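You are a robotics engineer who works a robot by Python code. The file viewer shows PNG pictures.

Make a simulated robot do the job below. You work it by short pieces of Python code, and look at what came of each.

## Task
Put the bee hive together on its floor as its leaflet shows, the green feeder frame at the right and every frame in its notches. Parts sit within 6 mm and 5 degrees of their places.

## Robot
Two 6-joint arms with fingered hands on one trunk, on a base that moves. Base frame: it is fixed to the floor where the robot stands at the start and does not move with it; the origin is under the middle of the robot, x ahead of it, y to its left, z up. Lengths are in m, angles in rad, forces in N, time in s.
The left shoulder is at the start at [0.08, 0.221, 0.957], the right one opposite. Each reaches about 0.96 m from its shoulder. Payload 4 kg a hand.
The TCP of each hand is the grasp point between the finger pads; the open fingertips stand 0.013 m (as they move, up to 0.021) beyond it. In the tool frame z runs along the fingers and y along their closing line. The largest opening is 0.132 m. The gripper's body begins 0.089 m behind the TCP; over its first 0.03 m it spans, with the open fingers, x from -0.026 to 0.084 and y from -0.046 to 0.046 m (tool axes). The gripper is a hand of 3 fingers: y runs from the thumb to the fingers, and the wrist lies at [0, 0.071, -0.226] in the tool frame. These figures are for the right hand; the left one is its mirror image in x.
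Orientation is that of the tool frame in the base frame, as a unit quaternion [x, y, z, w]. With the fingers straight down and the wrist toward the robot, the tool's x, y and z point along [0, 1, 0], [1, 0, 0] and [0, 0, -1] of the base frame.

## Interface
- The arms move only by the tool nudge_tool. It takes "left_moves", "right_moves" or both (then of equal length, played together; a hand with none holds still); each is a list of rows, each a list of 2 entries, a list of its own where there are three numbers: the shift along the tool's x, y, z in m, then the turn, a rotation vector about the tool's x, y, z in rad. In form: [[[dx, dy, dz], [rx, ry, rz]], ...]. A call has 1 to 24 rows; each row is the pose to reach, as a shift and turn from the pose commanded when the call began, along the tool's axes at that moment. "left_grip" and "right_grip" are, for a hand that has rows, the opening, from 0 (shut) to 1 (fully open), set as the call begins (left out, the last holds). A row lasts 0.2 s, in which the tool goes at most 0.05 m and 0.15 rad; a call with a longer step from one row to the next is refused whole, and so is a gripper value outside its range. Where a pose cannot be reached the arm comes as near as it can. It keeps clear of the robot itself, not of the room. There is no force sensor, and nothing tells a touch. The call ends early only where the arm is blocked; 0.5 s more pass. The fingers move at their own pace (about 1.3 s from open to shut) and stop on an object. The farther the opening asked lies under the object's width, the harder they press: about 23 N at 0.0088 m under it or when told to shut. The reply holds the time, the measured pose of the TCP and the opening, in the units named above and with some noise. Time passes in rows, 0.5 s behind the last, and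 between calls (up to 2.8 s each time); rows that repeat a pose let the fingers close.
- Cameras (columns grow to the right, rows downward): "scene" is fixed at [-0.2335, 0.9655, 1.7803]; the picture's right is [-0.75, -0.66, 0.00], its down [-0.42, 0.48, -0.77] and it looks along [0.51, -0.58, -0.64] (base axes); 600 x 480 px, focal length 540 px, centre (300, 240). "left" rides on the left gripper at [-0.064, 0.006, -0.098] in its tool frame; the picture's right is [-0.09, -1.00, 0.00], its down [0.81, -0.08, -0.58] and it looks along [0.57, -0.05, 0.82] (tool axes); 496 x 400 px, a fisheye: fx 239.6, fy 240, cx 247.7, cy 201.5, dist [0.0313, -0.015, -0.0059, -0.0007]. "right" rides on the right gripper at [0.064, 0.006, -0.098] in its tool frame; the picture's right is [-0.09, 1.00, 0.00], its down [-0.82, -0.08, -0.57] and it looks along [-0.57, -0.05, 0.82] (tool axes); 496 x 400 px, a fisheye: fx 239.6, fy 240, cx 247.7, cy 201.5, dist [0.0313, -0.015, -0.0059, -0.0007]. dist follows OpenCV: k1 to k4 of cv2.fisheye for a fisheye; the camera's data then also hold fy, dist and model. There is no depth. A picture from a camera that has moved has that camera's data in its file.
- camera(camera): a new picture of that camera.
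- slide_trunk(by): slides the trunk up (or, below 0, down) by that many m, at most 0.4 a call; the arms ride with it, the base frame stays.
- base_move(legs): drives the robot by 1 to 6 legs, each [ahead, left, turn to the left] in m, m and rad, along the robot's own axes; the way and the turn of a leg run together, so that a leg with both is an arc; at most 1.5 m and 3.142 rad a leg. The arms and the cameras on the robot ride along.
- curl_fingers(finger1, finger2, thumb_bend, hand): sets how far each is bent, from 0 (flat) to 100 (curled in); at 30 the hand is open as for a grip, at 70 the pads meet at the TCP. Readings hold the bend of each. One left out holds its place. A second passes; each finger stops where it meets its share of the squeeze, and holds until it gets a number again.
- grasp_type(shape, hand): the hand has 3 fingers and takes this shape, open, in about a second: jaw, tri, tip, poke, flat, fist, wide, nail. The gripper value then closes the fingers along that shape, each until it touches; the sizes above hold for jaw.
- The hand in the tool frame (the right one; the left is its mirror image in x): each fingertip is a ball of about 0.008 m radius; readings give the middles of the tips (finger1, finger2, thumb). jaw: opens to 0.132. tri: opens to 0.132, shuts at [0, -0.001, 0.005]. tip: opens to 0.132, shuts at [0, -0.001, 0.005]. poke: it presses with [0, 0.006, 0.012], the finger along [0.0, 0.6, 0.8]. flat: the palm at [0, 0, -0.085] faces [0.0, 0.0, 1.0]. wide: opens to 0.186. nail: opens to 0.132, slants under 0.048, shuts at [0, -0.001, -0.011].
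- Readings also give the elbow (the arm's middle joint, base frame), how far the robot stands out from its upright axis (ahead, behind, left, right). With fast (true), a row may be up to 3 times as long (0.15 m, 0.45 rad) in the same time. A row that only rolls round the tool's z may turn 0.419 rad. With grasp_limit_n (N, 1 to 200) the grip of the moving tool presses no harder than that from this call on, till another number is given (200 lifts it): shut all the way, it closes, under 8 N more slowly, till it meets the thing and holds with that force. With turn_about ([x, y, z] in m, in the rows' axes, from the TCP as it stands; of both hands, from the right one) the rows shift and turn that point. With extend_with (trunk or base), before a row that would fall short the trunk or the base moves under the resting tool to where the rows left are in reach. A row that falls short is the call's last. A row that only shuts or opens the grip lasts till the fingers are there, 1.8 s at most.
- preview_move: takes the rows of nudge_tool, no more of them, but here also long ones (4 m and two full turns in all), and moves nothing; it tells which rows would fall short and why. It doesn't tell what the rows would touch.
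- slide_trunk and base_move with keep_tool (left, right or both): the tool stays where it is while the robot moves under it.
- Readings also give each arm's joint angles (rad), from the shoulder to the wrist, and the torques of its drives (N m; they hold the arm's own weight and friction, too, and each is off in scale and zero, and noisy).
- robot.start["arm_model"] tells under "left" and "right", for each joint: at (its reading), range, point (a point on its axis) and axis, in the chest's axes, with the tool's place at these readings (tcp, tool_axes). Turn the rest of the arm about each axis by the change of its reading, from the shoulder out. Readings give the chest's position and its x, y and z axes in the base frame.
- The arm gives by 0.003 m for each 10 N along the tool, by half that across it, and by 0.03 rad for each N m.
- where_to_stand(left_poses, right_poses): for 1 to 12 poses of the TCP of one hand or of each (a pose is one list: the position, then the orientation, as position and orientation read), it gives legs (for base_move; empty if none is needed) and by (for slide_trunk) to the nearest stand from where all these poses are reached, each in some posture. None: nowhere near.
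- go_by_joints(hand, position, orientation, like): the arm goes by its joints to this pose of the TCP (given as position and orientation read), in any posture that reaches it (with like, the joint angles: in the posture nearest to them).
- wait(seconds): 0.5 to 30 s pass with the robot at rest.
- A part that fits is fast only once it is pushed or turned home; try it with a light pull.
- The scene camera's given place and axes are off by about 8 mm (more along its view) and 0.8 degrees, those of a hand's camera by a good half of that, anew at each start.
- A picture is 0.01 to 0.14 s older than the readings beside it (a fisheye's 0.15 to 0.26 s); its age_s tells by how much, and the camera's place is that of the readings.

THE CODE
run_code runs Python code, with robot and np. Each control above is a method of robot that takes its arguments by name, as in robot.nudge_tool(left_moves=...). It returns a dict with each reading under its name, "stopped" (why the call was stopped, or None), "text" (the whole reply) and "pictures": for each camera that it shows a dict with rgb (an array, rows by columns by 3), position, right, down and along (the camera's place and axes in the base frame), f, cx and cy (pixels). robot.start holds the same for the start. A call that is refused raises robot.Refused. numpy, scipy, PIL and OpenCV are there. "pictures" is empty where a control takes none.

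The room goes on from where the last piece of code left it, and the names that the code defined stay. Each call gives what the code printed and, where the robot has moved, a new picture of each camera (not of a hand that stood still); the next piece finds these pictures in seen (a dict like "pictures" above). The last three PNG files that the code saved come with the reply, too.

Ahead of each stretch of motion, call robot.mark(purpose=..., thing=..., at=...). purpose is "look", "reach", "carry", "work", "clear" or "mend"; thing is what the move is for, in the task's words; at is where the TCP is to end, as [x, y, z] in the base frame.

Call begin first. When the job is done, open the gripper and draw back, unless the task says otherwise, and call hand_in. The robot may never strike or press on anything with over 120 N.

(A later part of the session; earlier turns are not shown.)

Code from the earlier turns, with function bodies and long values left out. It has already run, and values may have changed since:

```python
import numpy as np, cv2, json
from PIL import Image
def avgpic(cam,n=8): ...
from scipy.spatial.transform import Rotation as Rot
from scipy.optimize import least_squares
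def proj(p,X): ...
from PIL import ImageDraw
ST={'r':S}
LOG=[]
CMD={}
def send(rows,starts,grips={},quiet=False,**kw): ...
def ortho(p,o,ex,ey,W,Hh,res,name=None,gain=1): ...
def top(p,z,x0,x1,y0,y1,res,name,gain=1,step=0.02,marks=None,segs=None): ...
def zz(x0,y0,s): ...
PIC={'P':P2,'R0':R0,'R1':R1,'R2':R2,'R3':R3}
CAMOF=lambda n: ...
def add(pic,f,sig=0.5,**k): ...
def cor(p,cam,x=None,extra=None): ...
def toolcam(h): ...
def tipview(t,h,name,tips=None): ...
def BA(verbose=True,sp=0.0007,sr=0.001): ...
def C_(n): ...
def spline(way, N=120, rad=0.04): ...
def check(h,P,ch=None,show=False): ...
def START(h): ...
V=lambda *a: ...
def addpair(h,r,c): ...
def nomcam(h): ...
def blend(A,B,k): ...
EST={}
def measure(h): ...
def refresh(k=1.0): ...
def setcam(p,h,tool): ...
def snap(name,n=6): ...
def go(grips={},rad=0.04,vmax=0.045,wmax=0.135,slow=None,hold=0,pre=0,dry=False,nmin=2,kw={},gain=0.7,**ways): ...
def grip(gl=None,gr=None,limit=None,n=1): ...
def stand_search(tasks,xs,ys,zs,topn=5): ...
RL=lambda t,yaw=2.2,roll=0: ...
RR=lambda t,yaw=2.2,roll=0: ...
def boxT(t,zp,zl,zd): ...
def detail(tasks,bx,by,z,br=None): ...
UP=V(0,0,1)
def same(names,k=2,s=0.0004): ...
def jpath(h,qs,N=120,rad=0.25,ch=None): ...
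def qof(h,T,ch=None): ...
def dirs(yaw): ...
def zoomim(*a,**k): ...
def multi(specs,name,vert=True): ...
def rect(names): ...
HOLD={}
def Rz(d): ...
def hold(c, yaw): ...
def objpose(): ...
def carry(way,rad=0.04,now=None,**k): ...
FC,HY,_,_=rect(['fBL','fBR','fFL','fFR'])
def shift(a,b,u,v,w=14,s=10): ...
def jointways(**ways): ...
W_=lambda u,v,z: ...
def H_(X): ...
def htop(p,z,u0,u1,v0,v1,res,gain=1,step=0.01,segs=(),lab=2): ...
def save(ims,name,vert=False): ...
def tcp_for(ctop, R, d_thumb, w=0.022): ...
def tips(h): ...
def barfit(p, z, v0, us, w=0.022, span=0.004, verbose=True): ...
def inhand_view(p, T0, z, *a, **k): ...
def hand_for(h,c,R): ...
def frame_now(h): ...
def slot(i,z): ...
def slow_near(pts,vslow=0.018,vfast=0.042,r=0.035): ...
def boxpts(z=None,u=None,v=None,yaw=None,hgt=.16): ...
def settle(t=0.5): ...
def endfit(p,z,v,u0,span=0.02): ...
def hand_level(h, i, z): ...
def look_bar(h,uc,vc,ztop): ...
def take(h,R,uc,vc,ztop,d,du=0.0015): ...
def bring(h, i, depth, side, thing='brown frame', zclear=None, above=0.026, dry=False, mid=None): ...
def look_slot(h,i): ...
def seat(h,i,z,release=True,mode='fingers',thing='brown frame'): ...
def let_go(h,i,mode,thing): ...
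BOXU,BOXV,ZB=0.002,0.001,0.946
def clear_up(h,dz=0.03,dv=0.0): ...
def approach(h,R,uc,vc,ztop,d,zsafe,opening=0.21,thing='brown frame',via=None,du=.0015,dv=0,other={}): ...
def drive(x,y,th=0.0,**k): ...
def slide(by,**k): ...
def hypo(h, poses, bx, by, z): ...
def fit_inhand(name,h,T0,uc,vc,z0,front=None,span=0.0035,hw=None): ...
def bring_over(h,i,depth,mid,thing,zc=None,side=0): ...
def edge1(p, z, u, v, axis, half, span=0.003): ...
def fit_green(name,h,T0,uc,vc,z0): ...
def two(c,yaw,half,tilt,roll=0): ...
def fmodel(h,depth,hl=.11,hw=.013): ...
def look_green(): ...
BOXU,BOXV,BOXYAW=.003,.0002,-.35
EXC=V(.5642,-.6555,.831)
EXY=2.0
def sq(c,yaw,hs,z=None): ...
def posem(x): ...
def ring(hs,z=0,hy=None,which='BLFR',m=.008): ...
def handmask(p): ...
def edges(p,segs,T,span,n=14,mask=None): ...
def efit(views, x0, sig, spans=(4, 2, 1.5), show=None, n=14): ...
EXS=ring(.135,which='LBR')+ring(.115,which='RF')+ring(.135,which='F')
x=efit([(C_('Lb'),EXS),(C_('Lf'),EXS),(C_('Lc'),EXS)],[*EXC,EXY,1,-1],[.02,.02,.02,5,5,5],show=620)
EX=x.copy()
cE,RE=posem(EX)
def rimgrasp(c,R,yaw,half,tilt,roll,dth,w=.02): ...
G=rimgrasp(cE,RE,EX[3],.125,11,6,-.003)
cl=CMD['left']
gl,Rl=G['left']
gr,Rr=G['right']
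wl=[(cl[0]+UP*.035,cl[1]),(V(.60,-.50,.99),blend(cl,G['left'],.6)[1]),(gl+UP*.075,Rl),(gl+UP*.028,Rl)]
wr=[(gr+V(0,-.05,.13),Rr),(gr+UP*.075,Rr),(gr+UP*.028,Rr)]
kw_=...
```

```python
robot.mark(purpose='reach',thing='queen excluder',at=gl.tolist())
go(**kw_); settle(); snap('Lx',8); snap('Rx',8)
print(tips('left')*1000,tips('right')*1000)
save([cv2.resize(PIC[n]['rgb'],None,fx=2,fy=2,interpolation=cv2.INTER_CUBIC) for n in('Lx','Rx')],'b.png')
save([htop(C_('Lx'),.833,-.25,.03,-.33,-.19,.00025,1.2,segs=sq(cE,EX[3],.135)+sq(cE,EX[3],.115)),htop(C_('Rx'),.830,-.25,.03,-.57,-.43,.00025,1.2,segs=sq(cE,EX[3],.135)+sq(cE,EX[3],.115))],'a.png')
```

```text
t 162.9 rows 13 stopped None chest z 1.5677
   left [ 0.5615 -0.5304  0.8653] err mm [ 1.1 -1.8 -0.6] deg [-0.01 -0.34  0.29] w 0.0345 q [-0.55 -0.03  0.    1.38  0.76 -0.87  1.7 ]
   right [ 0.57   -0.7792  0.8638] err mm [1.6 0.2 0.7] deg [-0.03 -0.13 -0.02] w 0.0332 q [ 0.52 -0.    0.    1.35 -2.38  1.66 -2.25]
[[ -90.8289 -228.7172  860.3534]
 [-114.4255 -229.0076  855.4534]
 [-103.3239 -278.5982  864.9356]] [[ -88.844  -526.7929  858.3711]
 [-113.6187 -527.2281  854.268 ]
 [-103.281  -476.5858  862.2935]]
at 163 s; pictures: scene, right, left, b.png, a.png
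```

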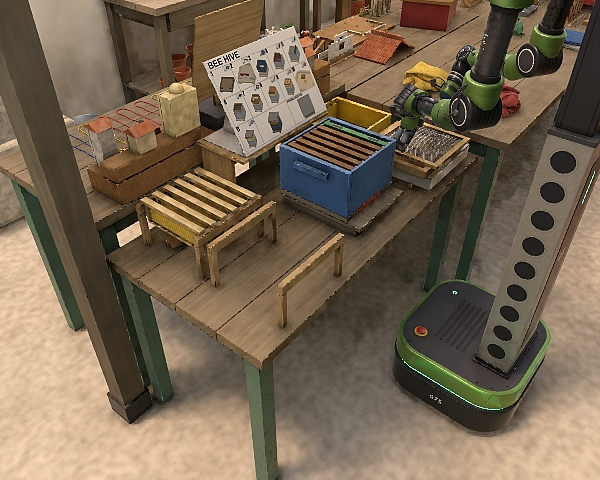

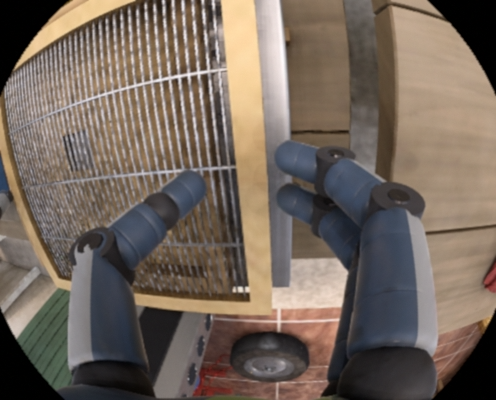

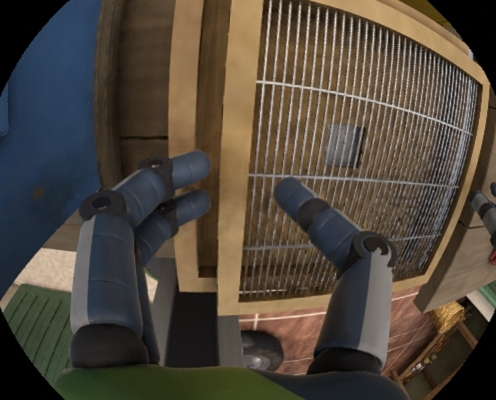

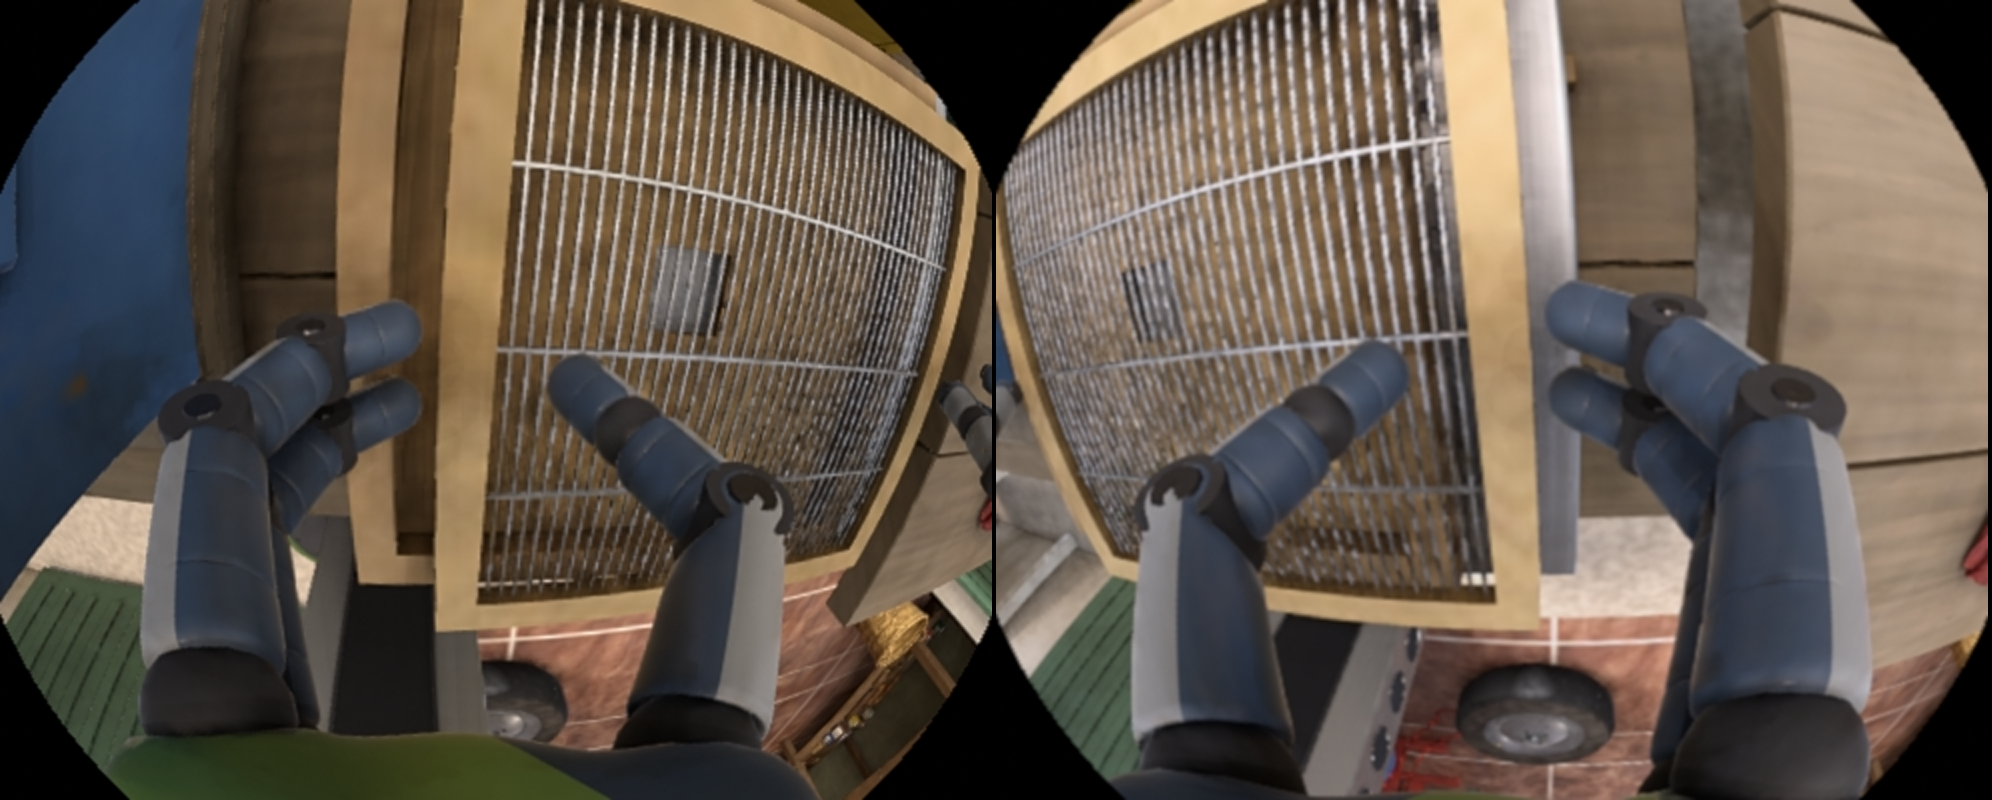

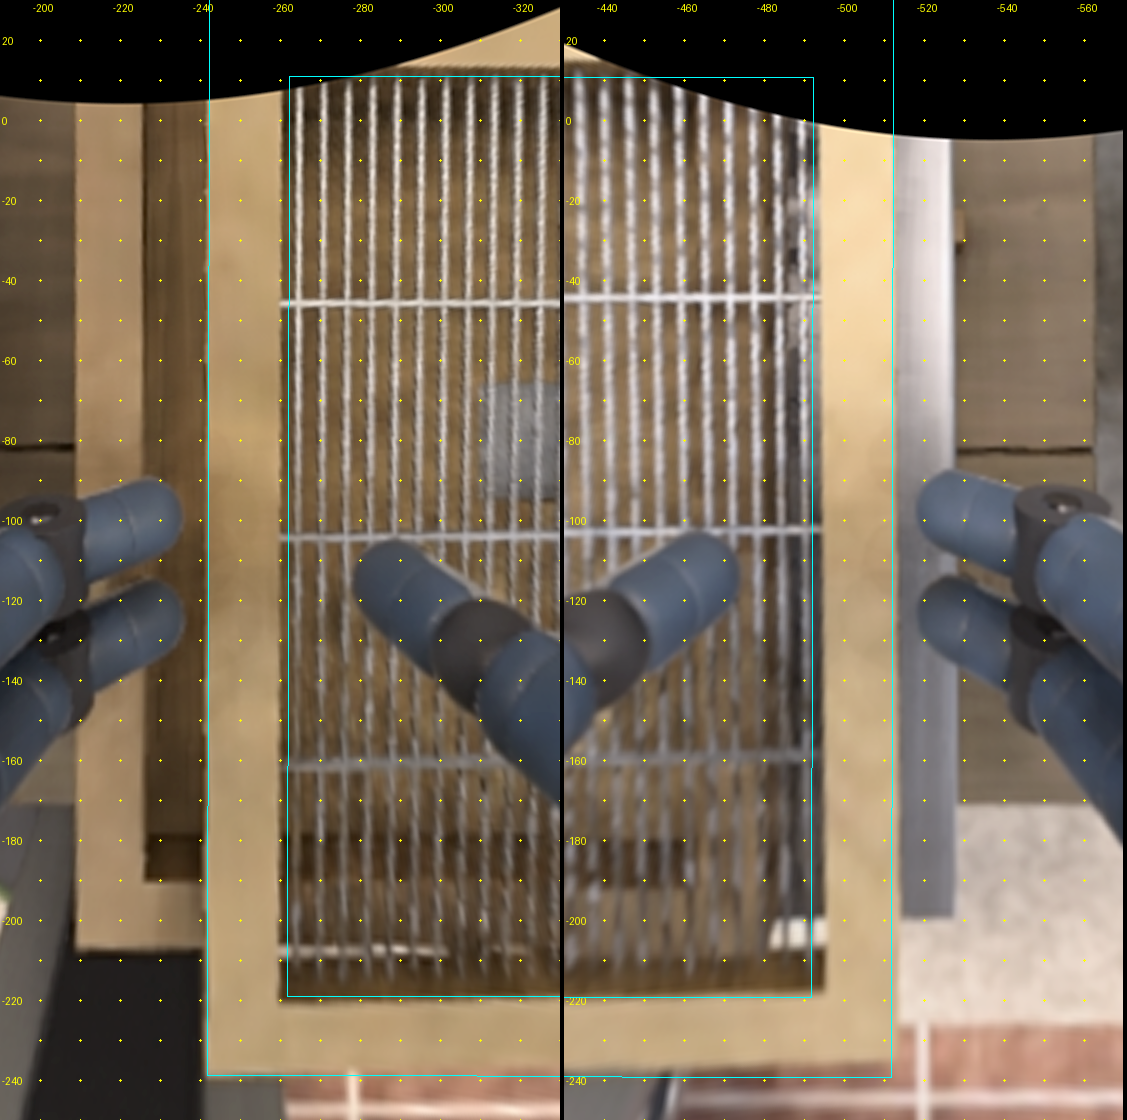

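```python
def mkmask(h,name):
    # pixels taken by the hand's own fingers and body
    p=PIC[name]; im=cv2.GaussianBlur(p['rgb'],(0,0),1.2).astype(int); m=np.zeros((400,496),np.uint8)
    polys={'left':[[(60,400),(72,200),(150,150),(225,140),(228,225),(170,260),(168,400)],[(258,170),(300,165),(395,230),(395,400),(305,400),(305,275),(258,215)],[(0,360),(496,360),(496,400),(0,400)]],
           'right':[[(440,400),(428,180),(345,138),(265,132),(265,222),(325,265),(322,400)],[(225,162),(180,162),(62,228),(62,400),(158,400),(150,275),(225,205)],[(0,385),(496,385),(496,400),(0,400)]]}
    for P in polys[h]: cv2.fillPoly(m,[np.array(P,np.int32)],1)
    return m>0
ML,MR=mkmask('left','Lx'),mkmask('right','Rx')
SL=ring(.135,which='LF')+ring(.117,which='LFBR')+ring(.135,which='R')
SR=ring(.135,which='RF')+ring(.117,which='RFBL')+ring(.135,which='L')
xl=efit([(C_('Lx'),SL,ML)],EX,[.02,.02,.02,5,5,5]); xr=efit([(C_('Rx'),SR,MR)],EX,[.02,.02,.02,5,5,5])
x=efit([(C_('Lx'),SL,ML),(C_('Rx'),SR,MR)],EX,[.02,.02,.02,5,5,5],show=900)
for X,s in ((xl,1),(xr,-1)):
    c_,R_=posem(X); print(H_(c_+R_@V(0,s*.126,0))*1000, H_(posem(x)[0]+posem(x)[1]@V(0,s*.126,0))*1000)
```

```text
px res by edge [(0, 10, -0.1), (1, 7, -0.1), (2, 14, 0.09), (3, 7, 0.1), (4, 12, 0.0), (5, 14, -0.11), (6, 14, 0.19)]
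 pose [ 0.564  -0.6536  0.8325] hive [-105.3 -376.6  832.5] yaw-HY 0.03 roll 1.10 pitch -1.44
   px res by edge [(0, 10, 0.4), (1, 6, -0.17), (2, 13, -0.19), (3, 6, 0.36), (4, 8, -0.04), (5, 10, 0.04), (6, 7, -0.66)]
 pose [ 0.565  -0.6546  0.8326] hive [-104.3 -377.7  832.6] yaw-HY 0.25 roll 1.22 pitch -1.10
   px res by edge [(0, 10, -0.15), (1, 7, -0.17), (2, 14, -0.0), (3, 7, 0.04), (4, 12, -0.12), (5, 14, -0.1), (6, 14, 0.19)]
   px res by edge [(1, 6, -0.1), (2, 11, 1.41), (3, 5, 0.51), (4, 9, 0.48), (5, 10, 0.14), (6, 7, -0.67)]
 pose [ 0.5641 -0.6536  0.8325] hive [-105.2 -376.7  832.5] yaw-HY 0.06 roll 1.11 pitch -1.44
[-105.4338 -250.6224  834.8841] [-105.3758 -250.6817  834.8822]
[-103.7266 -503.6356  829.9251] [-105.007  -502.6345  830.0193]
at 163 s; pictures: a.png
```

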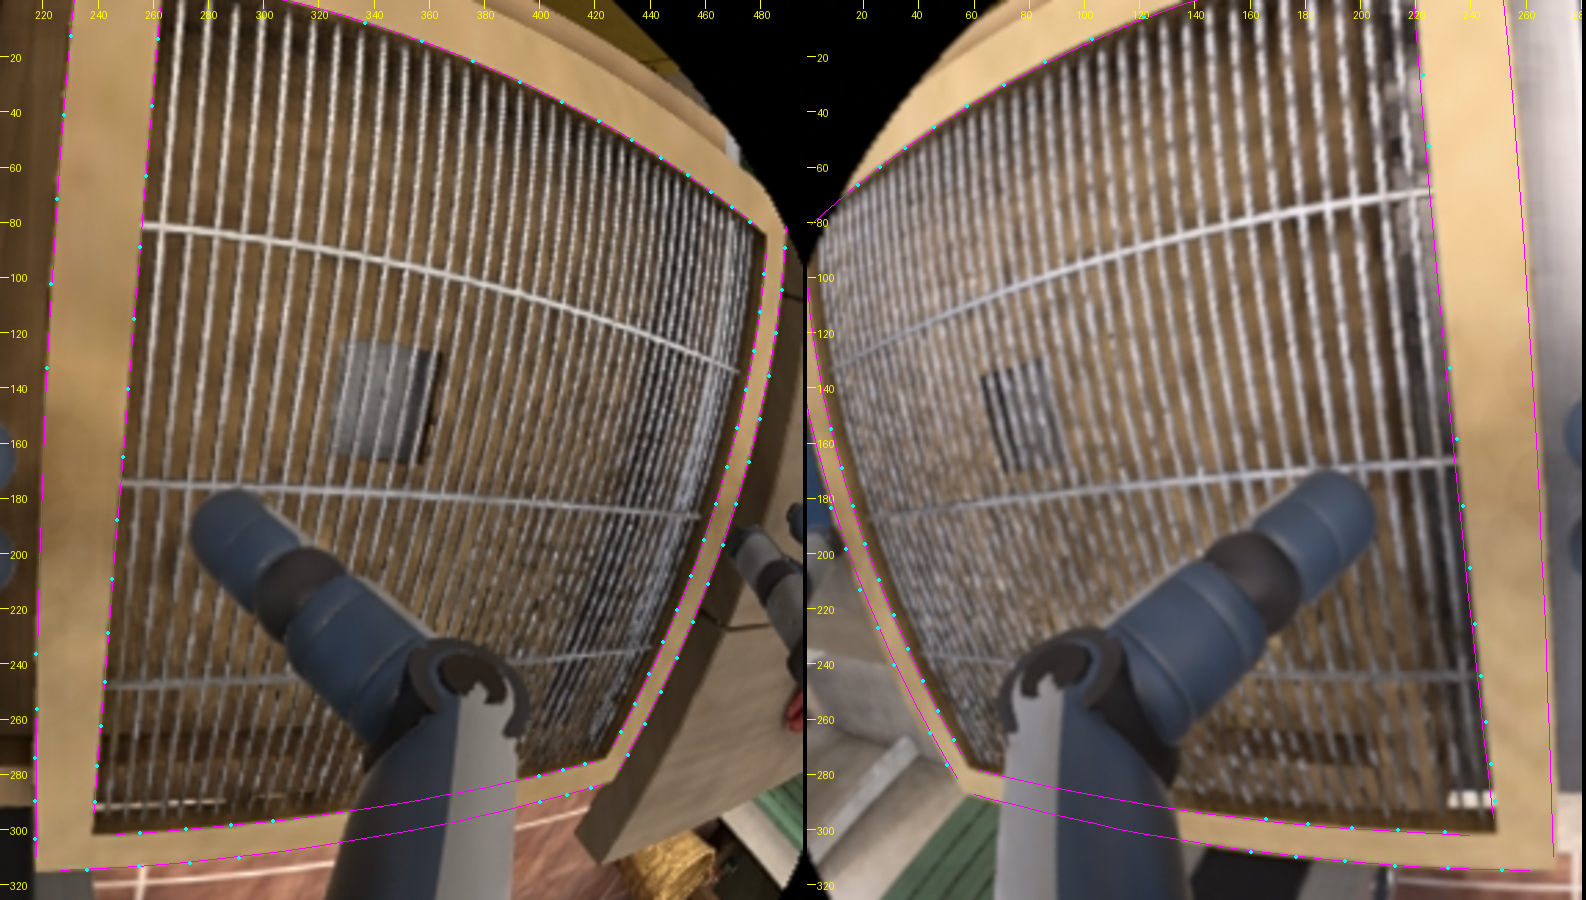

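```python
Rl,Rr=RL(11,HY+.1,8),RR(11,HY+.1,8)
gl=tcp_for(W_(-.1055+.003,-.2506,.8349),Rl,-.0033,.017); gr=tcp_for(W_(-.104+.003,-.5036,.8299),Rr,-.0033,.017)
robot.mark(purpose='reach',thing='queen excluder',at=gl.tolist())
go(left=[(gl,Rl)],right=[(gr,Rr)],vmax=.011,gain=.5); print(tips('left')*1000,tips('right')*1000)
snap('Lx'); snap('Rx')
xl2=efit([(C_('Lx'),SL,ML)],xl,[.02,.02,.02,5,5,5]); xr2=efit([(C_('Rx'),SR,MR)],xr,[.02,.02,.02,5,5,5])
```

```text
t 164.9 rows 3 stopped None chest z 1.5677
   left [ 0.5621 -0.525   0.8414] err mm [0.4 1.9 1.5] deg [-0.04  0.25 -0.05] w 0.0345 q [-0.52 -0.01  0.    1.26  0.88 -0.84  1.56]
   right [ 0.5703 -0.7815  0.8346] err mm [-1.4 -0.5 -0.3] deg [-0.22  0.25 -0.03] w 0.0337 q [ 0.54  0.05  0.    1.18 -2.38  1.63 -2.33]
[[ -89.5699 -224.5806  835.442 ]
 [-113.2151 -224.8293  830.7797]
 [-102.4458 -274.1617  841.8578]] [[ -88.6058 -528.7384  828.3882]
 [-113.4025 -529.2895  824.4343]
 [-103.499  -478.822   833.9668]]
   px res by edge [(0, 11, -0.11), (1, 8, -0.08), (2, 11, 0.09), (3, 7, 0.21), (4, 9, -0.02), (5, 11, -0.02), (6, 9, 0.18)]
 pose [ 0.5643 -0.6529  0.8334] hive [-105.  -375.9  833.4] yaw-HY 0.01 roll 1.12 pitch -1.33
   px res by edge [(0, 12, 0.24), (1, 7, -0.2), (2, 11, -0.29), (3, 6, 0.49), (4, 2, -0.2), (5, 6, 0.21), (6, 6, -0.28)]
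 pose [ 0.5646 -0.6547  0.8317] hive [-104.8 -377.8  831.7] yaw-HY 0.19 roll 1.08 pitch -1.08
at 165 s; pictures: scene, right, left
```

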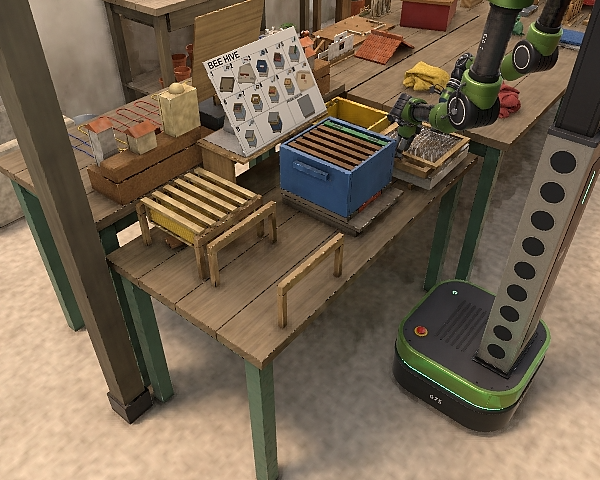

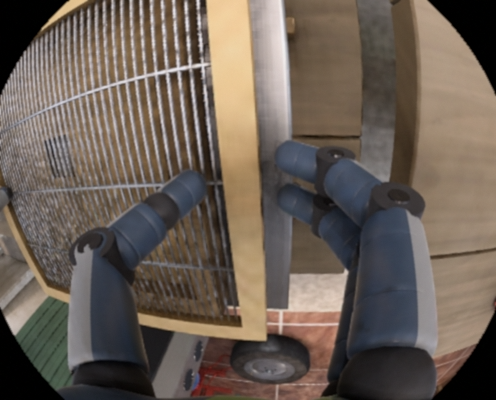

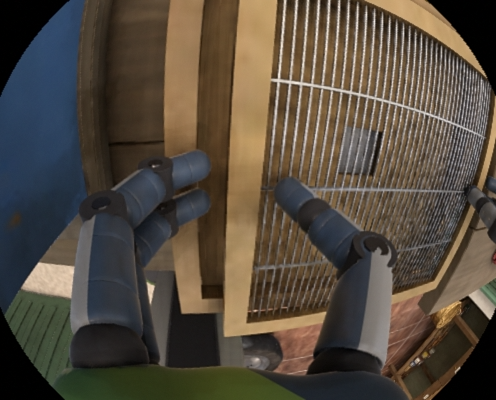

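```python
go(left=[(gl+UP*.0003,Rl)],right=[(gr-UP*.0003,Rr)],grips={'left':0,'right':0},nmin=1,hold=3,gain=0.3)
print(tips('left')*1000,tips('right')*1000); r=ST['r']; print(r['left_fingertips'],r['right_fingertips'])
snap('Lx'); snap('Rx')
xl2=efit([(C_('Lx'),SL,ML)],xl,[.02,.02,.02,5,5,5]); xr2=efit([(C_('Rx'),SR,MR)],xr,[.02,.02,.02,5,5,5])
```

```text
t 166.3 rows 4 stopped None chest z 1.5675
   left [ 0.5619 -0.5268  0.8422] err mm [0.2 0.2 2. ] deg [-0.33  0.01 -0.13] w 0.0125 q [-0.52 -0.    0.    1.26  0.88 -0.83  1.56]
   right [ 0.5715 -0.7805  0.8366] err mm [-0.2  0.6  2. ] deg [ 0.49 -0.05  0.05] w 0.0126 q [ 0.54  0.06  0.    1.17 -2.36  1.63 -2.34]
[[ -90.2024 -234.4371  837.4177]
 [-113.433  -233.7211  831.6683]
 [-102.812  -264.9466  840.0325]] [[ -88.2219 -519.9412  830.5016]
 [-112.1538 -520.4824  825.2258]
 [-101.2565 -487.4145  832.9138]]
[[-0.0118, 0.0162, 0.0049], [0.0121, 0.0171, 0.006], [0.0001, -0.0147, 0.0044]] [[0.0124, 0.0174, 0.0061], [-0.0121, 0.018, 0.0066], [0.0001, -0.0155, 0.0061]]
   px res by edge [(0, 10, -0.12), (1, 8, -0.09), (2, 12, 0.07), (3, 7, 0.2), (4, 10, -0.05), (5, 12, -0.1), (6, 10, 0.19)]
 pose [ 0.5642 -0.6536  0.8334] hive [-105.1 -376.6  833.4] yaw-HY -0.08 roll 1.01 pitch -1.48
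   px res by edge [(0, 11, 0.28), (1, 6, -0.2), (2, 12, -0.16), (3, 6, 0.31), (4, 4, -0.07), (5, 7, 0.1), (6, 6, -0.25)]
 pose [ 0.5653 -0.6547  0.8322] hive [-104.  -377.7  832.2] yaw-HY 0.24 roll 1.11 pitch -0.89
at 166 s; pictures: scene, right, left
```

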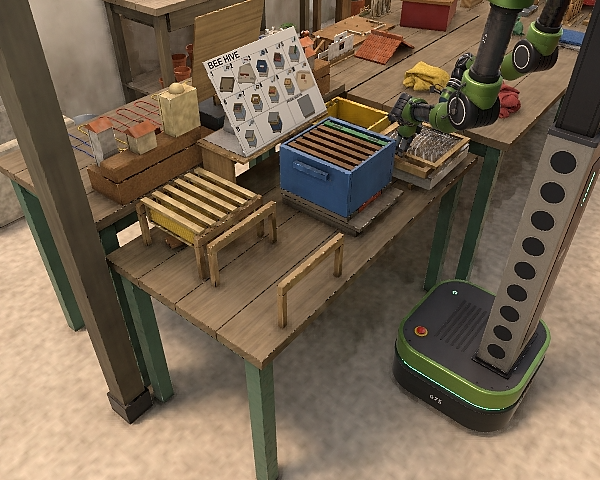

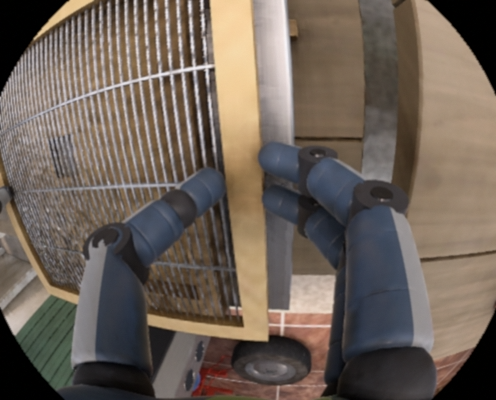

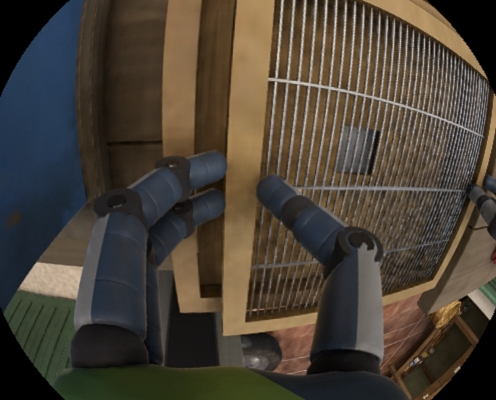

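```python
OBJ={}
def hold2(T):
    # the object's pose in each hand (measured); T may be one pose or one for each hand
    for h in ('left','right'):
        t=T[h] if isinstance(T,dict) else T; p,R=EST[h]; HOLD[h]=(R.T@(t[0]-p),R.T@t[1])
    OBJ['mid']=None
def obj_from(P):
    # object pose from both hands' poses: places of the grips fix centre, yaw and roll; the hands' lean fixes pitch
    A={h:(P[h][0]+P[h][1]@HOLD[h][0],P[h][1]@HOLD[h][1]) for h in ('left','right')}
    g={h:-HOLD[h][1].T@HOLD[h][0] for h in A}
    Rm=blend(A['left'],A['right'],.5)[1]; a=Rm@(g['left']-g['right']); b=P['left'][0]-P['right'][0]
    ax=np.cross(a,b)/np.linalg.norm(a)/np.linalg.norm(b); R=Rot.from_rotvec(ax).as_matrix()@Rm
    return (P['left'][0]+P['right'][0])/2-R@(g['left']+g['right'])/2,R
def show_obj(T,t='object'):
    e=Rot.from_matrix(T[1]).as_euler('xyz',degrees=True); print('  ',t,T[0].round(4),'hive',(H_(T[0])*1000).round(1),'yaw-HY %.2f roll %.2f pitch %.2f'%(e[2]-HY,e[0],e[1]))
def carry2(way,rad=0.04,now=None,squeeze=0,**k):
    T0=now or obj_from(CMD); W=[T0]+[(np.array(w[0]),Rz(w[1]) if np.ndim(w[1])==0 else w[1]) for w in way]
    B=spline(W,rad=rad); out={}
    for h in ('left','right'):
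        p,R=CMD[h]; s=-squeeze if h=='left' else squeeze
        out[h]=[(c+Rb@(T0[1].T@(p-T0[0])+V(0,s*min(1,i/12),0)),Rb@T0[1].T@R) for i,(c,Rb) in enumerate(B)]
    r=go(**out,**k)
    if not k.get('dry'): show_obj(obj_from(EST))
    return r
def tox(T): e=Rot.from_matrix(T[1]).as_euler('xyz',degrees=True); return np.r_[T[0],e[2],e[0],e[1]]
def refit(SLh,SRh,ml=None,mr=None,show=None,spans=(4,2,1.5)):
    snap('Lx'); snap('Rx'); x0=tox(obj_from(EST))
    a=efit([(C_('Lx'),SLh,ML if ml is None else ml)],x0,[.02,.02,.02,5,5,5],spans=spans,show=show)
    if show: im=np.array(Image.open('a.png'))
    b=efit([(C_('Rx'),SRh,MR if mr is None else mr)],x0,[.02,.02,.02,5,5,5],spans=spans,show=show)
    if show: save([im,np.array(Image.open('a.png'))],'a.png')
    return a,b
hold2({'left':posem(xl2),'right':posem(xr2)}); T0=obj_from(EST); show_obj(T0)
robot.mark(purpose='carry',thing='queen excluder',at=W_(BOXU,.126,ZB+.018).tolist())
carry2([(T0[0]+UP*.025,HY)],vmax=.009,gain=.5); settle()
r=ST['r']; print(r['left_fingertips'],r['right_fingertips'],r['left_width'],r['right_width'])
xa,xb=refit(SL,SR); show_obj(obj_from(EST))
```

```text
object [ 0.5651 -0.6541  0.8327] hive [-104.2 -377.2  832.7] yaw-HY 0.33 roll 1.33 pitch -1.19
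t 167.8 rows 4 stopped None chest z 1.5667
   left [ 0.5626 -0.5281  0.8631] err mm [-0.3 -1.7 -1.2] deg [ 0.15  0.04 -0.14] w 0.0 q [-0.5  -0.02  0.    1.35  0.87 -0.9   1.6 ]
   right [ 0.5704 -0.7813  0.8633] err mm [-0.5 -0.8 -1.2] deg [ 0.04  0.16 -0.09] w 0.0 q [ 0.52  0.02  0.    1.32 -2.38  1.68 -2.24]
   object [ 0.5647 -0.6553  0.8565] hive [-104.6 -378.4  856.5] yaw-HY -0.04 roll 0.01 pitch 0.10
[[-0.0123, 0.0022, 0.0037], [0.012, 0.0023, 0.0031], [-0.0003, -0.0001, 0.0012]] [[0.0121, 0.0046, 0.0029], [-0.0116, 0.0035, 0.0045], [-0.0005, -0.0001, 0.0019]] 0.0 0.0
   px res by edge [(0, 3, 0.51), (1, 4, -0.32), (2, 8, -0.02), (3, 1, 0.5), (4, 9, -0.05), (5, 14, 0.02)]
 pose [ 0.5672 -0.6533  0.858 ] hive [-102.1 -376.4  858. ] yaw-HY 1.22 roll 2.32 pitch -0.72
   px res by edge [(2, 8, 0.02), (3, 1, -0.03), (4, 2, 0.53), (5, 1, -0.01), (6, 1, 0.06)]
 pose [ 0.5659 -0.656   0.8583] hive [-103.5 -379.   858.3] yaw-HY 0.27 roll -1.55 pitch -0.87
   object [ 0.5647 -0.6552  0.8565] hive [-104.7 -378.2  856.5] yaw-HY -0.02 roll -0.02 pitch 0.09
at 168 s; pictures: scene, right, left
```

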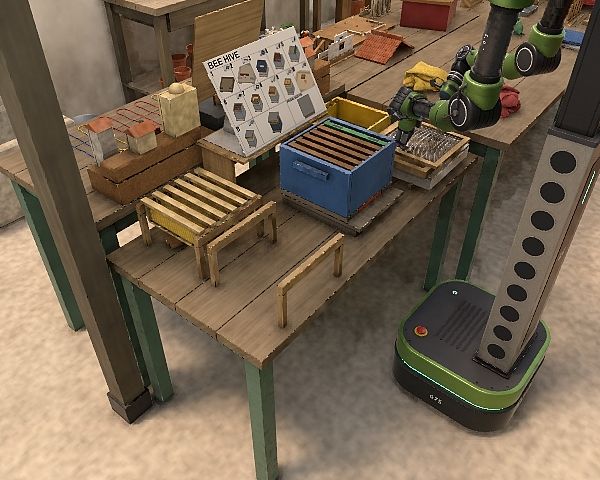

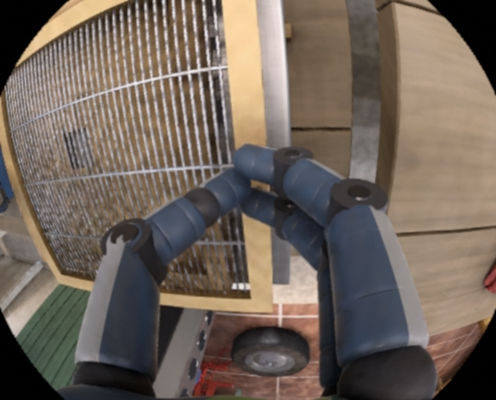

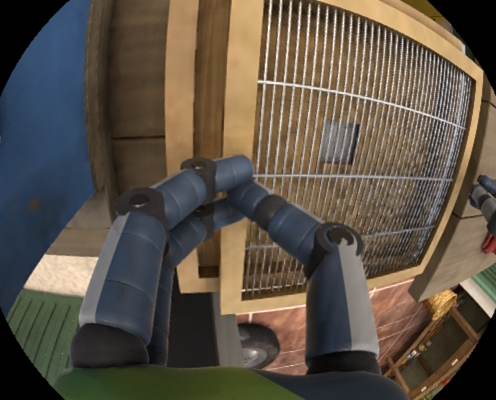

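```python
def mk(h,polys):
    m=np.zeros((400,496),np.uint8)
    for P in polys: cv2.fillPoly(m,[np.array(P,np.int32)],1)
    return m>0
ML0=ML|mk('left',[[(150,145),(290,145),(300,240),(150,260)]]); MR0=MR|mk('right',[[(190,135),(340,135),(340,260),(190,230)]])
xl3=efit([(C_('Lx'),SL,ML0)],xl,[.02,.02,.02,5,5,5],spans=(5,3,1.5)); xr3=efit([(C_('Rx'),SR,MR0)],xr,[.02,.02,.02,5,5,5],spans=(5,3,1.5),show=800)
seen_=sorted({(round(r_[h+'_width'],3),tuple(np.round(np.array(r_[h+'_fingertips'])[[0,2]][:,1:].ravel(),4))) for r_ in LOG for h in ('left','right') if r_[h+'_shape']=='jaw'})
for s in seen_[::max(1,len(seen_)//28)]: print(s[0],np.array(s[1]))
```

```text
px res by edge [(0, 9, -0.12), (1, 3, -0.32), (2, 9, 0.1), (3, 7, 0.08), (4, 12, 0.01), (5, 14, -0.1), (6, 14, 0.1)]
 pose [ 0.5641 -0.6548  0.8317] hive [-105.3 -377.8  831.7] yaw-HY -0.05 roll 1.11 pitch -1.40
   px res by edge [(0, 8, 0.3), (1, 6, -0.14), (2, 8, -0.3), (3, 6, 0.25), (4, 8, -0.02), (5, 11, 0.04), (6, 3, -0.23)]
 pose [ 0.5657 -0.657   0.8329] hive [-103.8 -380.1  832.9] yaw-HY 0.39 roll 1.28 pitch -0.88
0.0 [ 0.0022  0.0037 -0.0001  0.0012]
0.0 [ 0.0056  0.0058 -0.006   0.0037]
0.013 [ 0.0162  0.0049 -0.0147  0.0044]
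0.015 [ 0.0138  0.005  -0.0144  0.0044]
0.015 [ 0.015   0.0042 -0.0137  0.0034]
0.015 [ 0.0156  0.0048 -0.0182  0.005 ]
0.016 [ 0.0146  0.0037 -0.0139  0.003 ]
0.016 [ 0.0149  0.0052 -0.0139  0.003 ]
0.019 [ 0.016   0.0053 -0.0165  0.0037]
0.019 [ 0.0163  0.0054 -0.0165  0.0025]
0.019 [ 0.017   0.0054 -0.0167  0.0036]
0.02 [ 0.0168  0.0047 -0.0164  0.0033]
0.02 [ 0.0176  0.0046 -0.0165  0.0025]
0.025 [ 0.0176  0.0056 -0.0203  0.003 ]
0.026 [ 0.0213  0.0045 -0.0213  0.0034]
0.027 [ 0.0212  0.0046 -0.0225  0.0047]
0.027 [ 0.0212  0.0052 -0.0228  0.003 ]
0.028 [ 0.0214  0.0052 -0.0229  0.0035]
0.029 [ 0.0214  0.0052 -0.0229  0.0035]
0.03 [ 0.0219  0.0049 -0.0234  0.0038]
0.03 [ 0.0237  0.005  -0.0252  0.0041]
0.032 [ 0.0234  0.006  -0.0242  0.0039]
0.033 [ 0.0234  0.006  -0.0242  0.0039]
0.034 [ 0.0251  0.0055 -0.0255  0.0041]
0.035 [ 0.0247  0.0056 -0.0251  0.0039]
0.036 [ 0.0262  0.0051 -0.0276  0.0041]
0.044 [ 0.0295  0.0054 -0.0306  0.0037]
0.132 [ 0.0743  0.0047 -0.075   0.0037]
at 168 s; pictures: a.png
```

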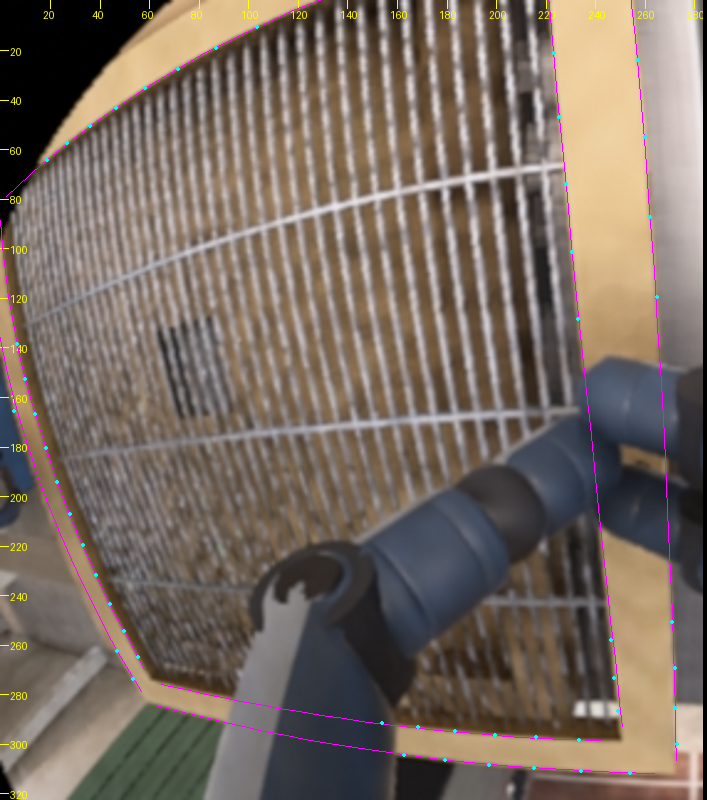

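```python
def side_tcp(P,R,op):
    # TCP that puts the middle between the two fingertips' centres at P
    return P-R@V(0,op*.066+.0078,.0053)
Rl,Rr=RL(8,HY+.1,6),RR(8,HY+.1,6)
def onobj(x,a,b,c=0): T=posem(x); return T[0]+T[1]@V(a,b,c)
PL=onobj((xl3+xl)/2*[1,0,1,1,1,1]+xl3*[0,1,0,0,0,0],0,.135+.008+.003,-.0058); PR=onobj(xr3,0,-.135-.008-.004,-.0062)
gl,gr=side_tcp(PL,Rl,.6),side_tcp(PR,Rr,.6); print(H_(PL)*1000,H_(PR)*1000,gl,gr)
robot.mark(purpose='mend',thing='queen excluder',at=gl.tolist())
go(left=[(gl+UP*.024,Rl),(gl,Rl)],right=[(gr+UP*.027,Rr),(gr,Rr)],rad=[0,.008,0],vmax=.009,grips={'left':.6,'right':.6},gain=.6)
print(tips('left')*1000,tips('right')*1000); r=ST['r']; print(r['left_fingertips'],r['right_fingertips'])
snap('Lx'); snap('Rx')
ML6=mk('left',[[(25,400),(40,190),(110,140),(185,135),(190,225),(150,260),(150,400)],[(300,160),(350,160),(440,230),(440,400),(330,400),(330,275),(300,215)],[(0,360),(496,360),(496,400),(0,400)]])
MR6=mk('right',[[(470,400),(465,170),(390,128),(305,128),(305,222),(345,265),(345,400)],[(185,155),(140,155),(20,228),(20,400),(135,400),(130,275),(185,205)],[(0,385),(496,385),(496,400),(0,400)]])
xl4=efit([(C_('Lx'),SL,ML6)],xl3,[.02,.02,.02,5,5,5]); xr4=efit([(C_('Rx'),SR,MR6)],xr3,[.02,.02,.02,5,5,5])
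def tips_in(h,x): T=posem(x); p,R=EST[h]; return (np.array([T[1].T@(p+R@np.array(t)-T[0]) for t in ST['r'][h+'_fingertips']])*1000).round(1).tolist()
print(tips_in('left',xl4),tips_in('right',xr4))
```

```text
[-105.2184 -231.7111  829.1217] [-102.6201 -526.898   823.3992] [ 0.5595 -0.5554  0.8392] [ 0.5687 -0.7572  0.8335]
t 170.4 rows 7 stopped None chest z 1.5667
   left [ 0.56   -0.5557  0.8386] err mm [ 0.5 -0.3 -0.6] deg [0.05 0.05 0.33] w 0.0789 q [-0.59  0.06  0.    1.2   0.81 -0.82  1.7 ]
   right [ 0.568  -0.7581  0.8337] err mm [-0.7 -0.9  0.2] deg [-0.15 -0.07 -0.08] w 0.0799 q [ 0.45  0.02  0.    1.23 -2.39  1.58 -2.23]
[[ -93.6512 -232.902   830.7493]
 [-116.5573 -233.0244  827.0353]
 [-105.4394 -326.4546  839.1453]] [[ -91.2654 -526.4211  824.5905]
 [-114.5443 -527.5252  822.0926]
 [-104.8855 -431.9501  834.6706]]
[[-0.0115, 0.0464, 0.0048], [0.0117, 0.0465, 0.0053], [-0.0003, -0.0476, 0.0045]] [[0.0121, 0.0461, 0.0063], [-0.0113, 0.0471, 0.0054], [0.0001, -0.0491, 0.0041]]
   px res by edge [(0, 9, -0.07), (1, 7, -0.07), (2, 13, 0.1), (3, 6, 0.13), (4, 5, 0.01), (5, 8, -0.09), (6, 7, 0.13)]
 pose [ 0.564  -0.6554  0.8315] hive [-105.4 -378.4  831.5] yaw-HY 0.01 roll 1.15 pitch -1.39
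   px res by edge [(0, 8, -0.01), (1, 8, -0.06), (2, 12, -0.01), (3, 7, 0.11), (5, 3, 0.06), (6, 1, 0.02)]
 pose [ 0.5681 -0.6558  0.8328] hive [-101.3 -379.   832.8] yaw-HY 0.18 roll 0.93 pitch -0.11
[[11.8, 145.5, -3.9], [-11.2, 145.3, -7.1], [0.2, 52.1, 6.6]] [[9.6, -147.6, -5.8], [-13.7, -148.7, -8.3], [-3.7, -52.9, 2.7]]
at 170 s; pictures: scene, right, left
```

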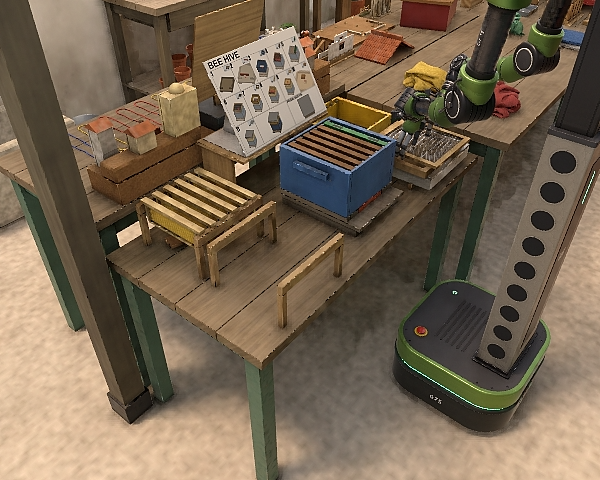

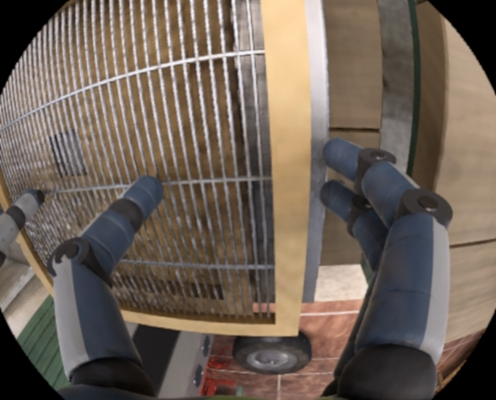

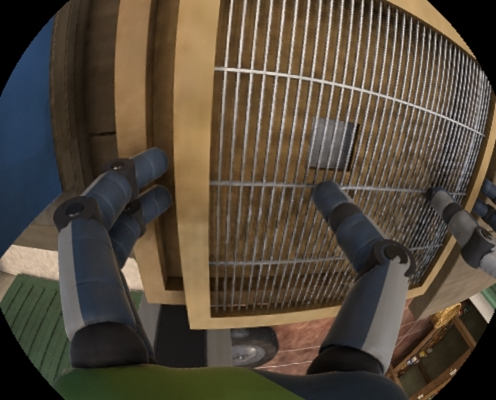

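```python
Y=posem(xl4)[1][:,1]; cl,cr=CMD['left'],CMD['right']; e0={h:EST[h] for h in ('left','right')}
robot.mark(purpose='mend',thing='queen excluder',at=(cl[0]-Y*.008).tolist())
go(left=[(cl[0]-Y*.008-UP*.0003,cl[1])],right=[(cr[0]+Y*.0108-UP*.0003,cr[1])],vmax=.005,gain=0)
r=ST['r']; print(r['left_fingertips'],r['right_fingertips'],r['left_joint torques'],r['right_joint torques'])
snap('Lx'); snap('Rx')
xl5=efit([(C_('Lx'),SL,ML6)],xl4,[.02,.02,.02,5,5,5]); print(tips_in('left',xl5),tips_in('right',xl5))
```

```text
t 171.7 rows 3 stopped None chest z 1.5678
   left [ 0.5608 -0.5626  0.8391] err mm [0.7 1.  0.7] deg [0.2  0.04 0.18] w 0.0813 q [-0.61  0.08  0.    1.18  0.8  -0.8   1.71]
   right [ 0.569  -0.7488  0.8336] err mm [ 1.1 -1.8 -0. ] deg [ 0.02  0.03 -0.11] w 0.0808 q [ 0.43  0.01  0.    1.24 -2.38  1.57 -2.21]
[[-0.0121, 0.0497, 0.0053], [0.0122, 0.0506, 0.0051], [-0.0003, -0.0476, 0.0045]] [[0.0117, 0.0501, 0.0057], [-0.0111, 0.051, 0.0048], [0.0002, -0.0479, 0.0033]] [-4.76, 19.12, -0.26, 8.1, 1.26, -0.06, -0.4] [-2.49, 5.91, -0.18, 5.38, 0.57, 0.59, 0.07]
   px res by edge [(0, 9, -0.22), (1, 7, -0.11), (2, 13, 0.16), (3, 7, 0.19), (4, 5, -0.09), (5, 8, -0.11), (6, 7, 0.19)]
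 pose [ 0.5648 -0.6547  0.8324] hive [-104.5 -377.8  832.4] yaw-HY 0.05 roll 1.22 pitch -1.44
[[12.2, 141.1, -5.1], [-12.0, 141.8, -7.8], [-0.1, 44.5, 6.1]] [[13.8, -143.5, -5.3], [-9.0, -144.5, -7.1], [1.1, -46.1, 3.8]]
at 172 s; pictures: scene, right, left
```

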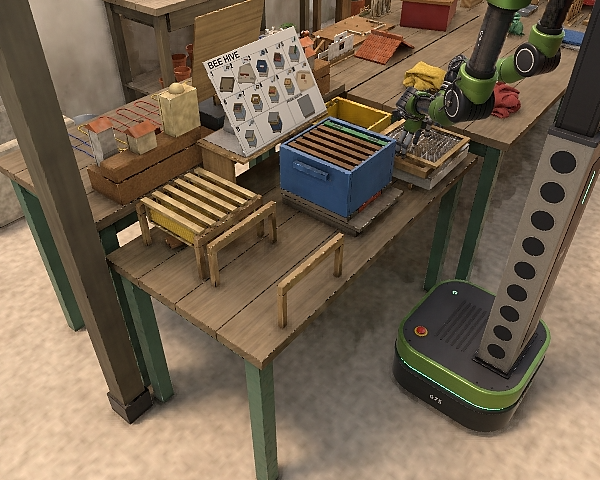

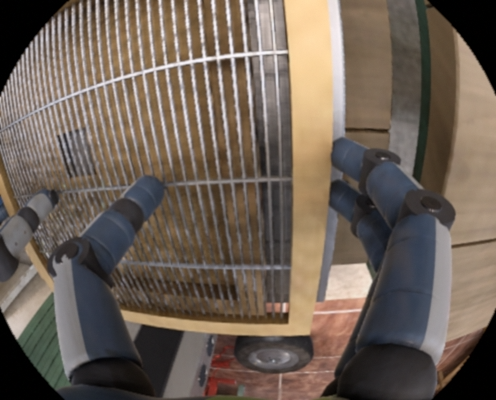

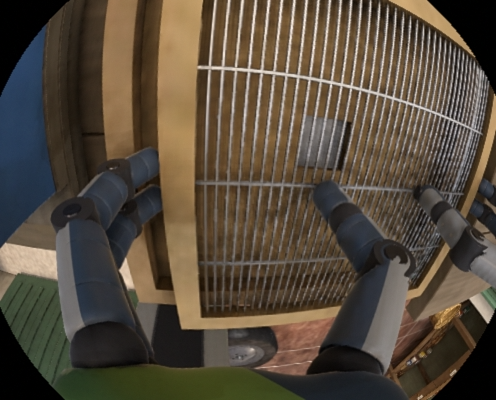

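```python
hold2(posem(xl5)); T0=obj_from(EST); show_obj(T0)
robot.mark(purpose='carry',thing='queen excluder',at=W_(BOXU,.092,ZB+.018).tolist())
carry2([(T0[0]+UP*.025,HY)],vmax=.009,gain=0,squeeze=.0007); settle()
r=ST['r']; print(r['left_fingertips'],r['right_fingertips'])
xa,xb=refit(SL,SR,ML6,MR6); show_obj(obj_from(EST)); print(tips_in('left',xa),tips_in('right',xa))
```

```text
object [ 0.5648 -0.6547  0.8324] hive [-104.5 -377.8  832.4] yaw-HY 0.05 roll 1.22 pitch -1.44
t 173.1 rows 4 stopped None chest z 1.5666
   left [ 0.5602 -0.5628  0.8599] err mm [-0.9  1.8 -2.3] deg [0.27 0.1  0.01] w 0.0804 q [-0.59  0.06  0.    1.27  0.79 -0.87  1.77]
   right [ 0.5687 -0.7475  0.8596] err mm [-0.2 -0.9 -0.9] deg [-0.05 -0.    0.  ] w 0.0804 q [ 0.41 -0.01  0.    1.35 -2.4   1.63 -2.12]
   object [ 0.5643 -0.6543  0.8558] hive [-105.1 -377.3  855.8] yaw-HY 0.18 roll -0.42 pitch 0.04
[[-0.0121, 0.0488, 0.0051], [0.0122, 0.0484, 0.0048], [-0.0003, -0.0476, 0.0045]] [[0.0123, 0.0492, 0.005], [-0.0117, 0.0487, 0.005], [0.0002, -0.0479, 0.0033]]
   px res by edge [(0, 9, -0.11), (1, 7, -0.09), (2, 13, 0.11), (3, 7, 0.2), (4, 4, -0.05), (5, 7, -0.0), (6, 5, 0.1)]
 pose [ 0.5646 -0.6548  0.8552] hive [-104.7 -377.8  855.2] yaw-HY 0.31 roll -0.13 pitch -1.63
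   px res by edge [(0, 8, 0.13), (1, 8, -0.03), (2, 12, -0.48), (3, 8, 0.01), (5, 2, 1.05), (6, 1, -0.07)]
 pose [ 0.5681 -0.655   0.8562] hive [-101.3 -378.2  856.2] yaw-HY 0.36 roll -0.21 pitch -0.53
   object [ 0.5643 -0.6543  0.8558] hive [-105.1 -377.3  855.8] yaw-HY 0.17 roll -0.43 pitch 0.02
[[12.2, 140.3, -4.6], [-12.0, 139.9, -6.3], [-0.3, 44.6, 5.9]] [[13.5, -141.7, -3.9], [-10.4, -141.1, -5.9], [0.8, -45.0, 5.1]]
at 174 s; pictures: scene, right, left
```

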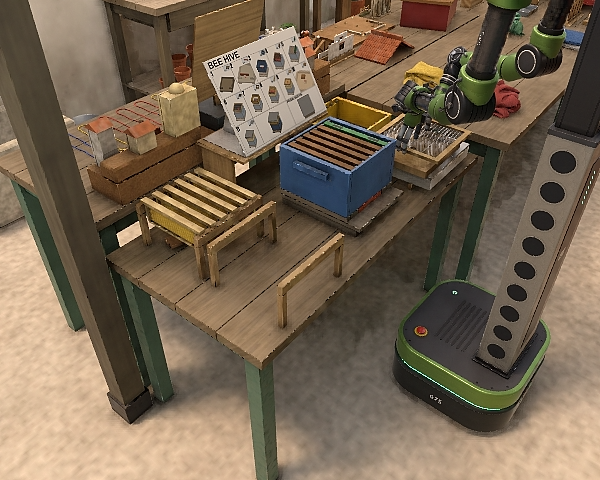

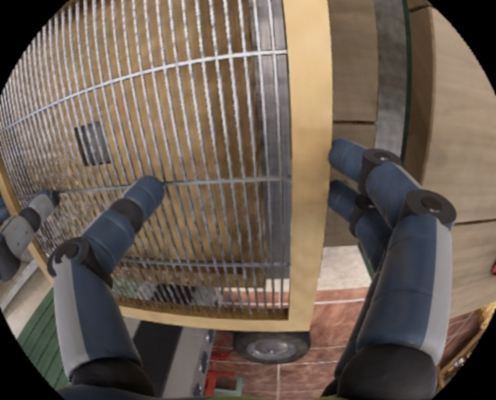

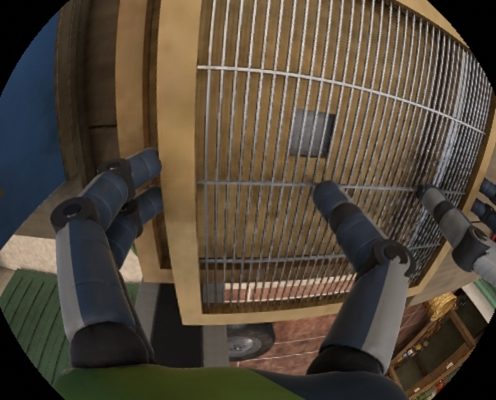

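```python
xa,xb=refit(SL,SR,ML6,MR6); print(tips_in('left',xa))
hold2(posem(np.r_[xa[:5],-1.2])); T0=obj_from(CMD); show_obj(T0)
EXT_=W_(BOXU,BOXV,ZB+.012+.022)
way=[(V(.585,-.652,.985),HY),(EXT_+UP*.006,HY+BOXYAW)]
_=carry2(way,rad=[0,.04,0],slow=slow_near([CMD['left'][0],CMD['right'][0]],.015,.032,.03),dry=True)
```

```text
px res by edge [(0, 9, -0.09), (1, 7, -0.1), (2, 13, 0.12), (3, 7, 0.19), (4, 4, -0.08), (5, 7, -0.01), (6, 5, 0.09)]
 pose [ 0.5646 -0.6548  0.8552] hive [-104.7 -377.8  855.2] yaw-HY 0.31 roll -0.13 pitch -1.64
   px res by edge [(0, 8, 0.11), (1, 8, -0.04), (2, 12, -0.5), (3, 8, 0.01), (5, 2, 0.76), (6, 1, -0.05)]
 pose [ 0.5677 -0.6551  0.856 ] hive [-101.7 -378.2  856. ] yaw-HY 0.37 roll -0.24 pitch -0.53
[[12.2, 140.3, -4.7], [-12.1, 139.9, -6.3], [-0.3, 44.6, 5.9]]
   object [ 0.5649 -0.655   0.856 ] hive [-104.5 -378.   856. ] yaw-HY 0.23 roll 0.09 pitch -1.21
 check left min margin 0.17 at 18/19 lowest elbow [ 0.2473 -0.2631  1.1921]
 check right min margin 0.15 at 5/19 lowest elbow [ 0.2428 -0.7088  1.1906]
rows 19 every row is in reach
at 174 s; pictures: scene
```

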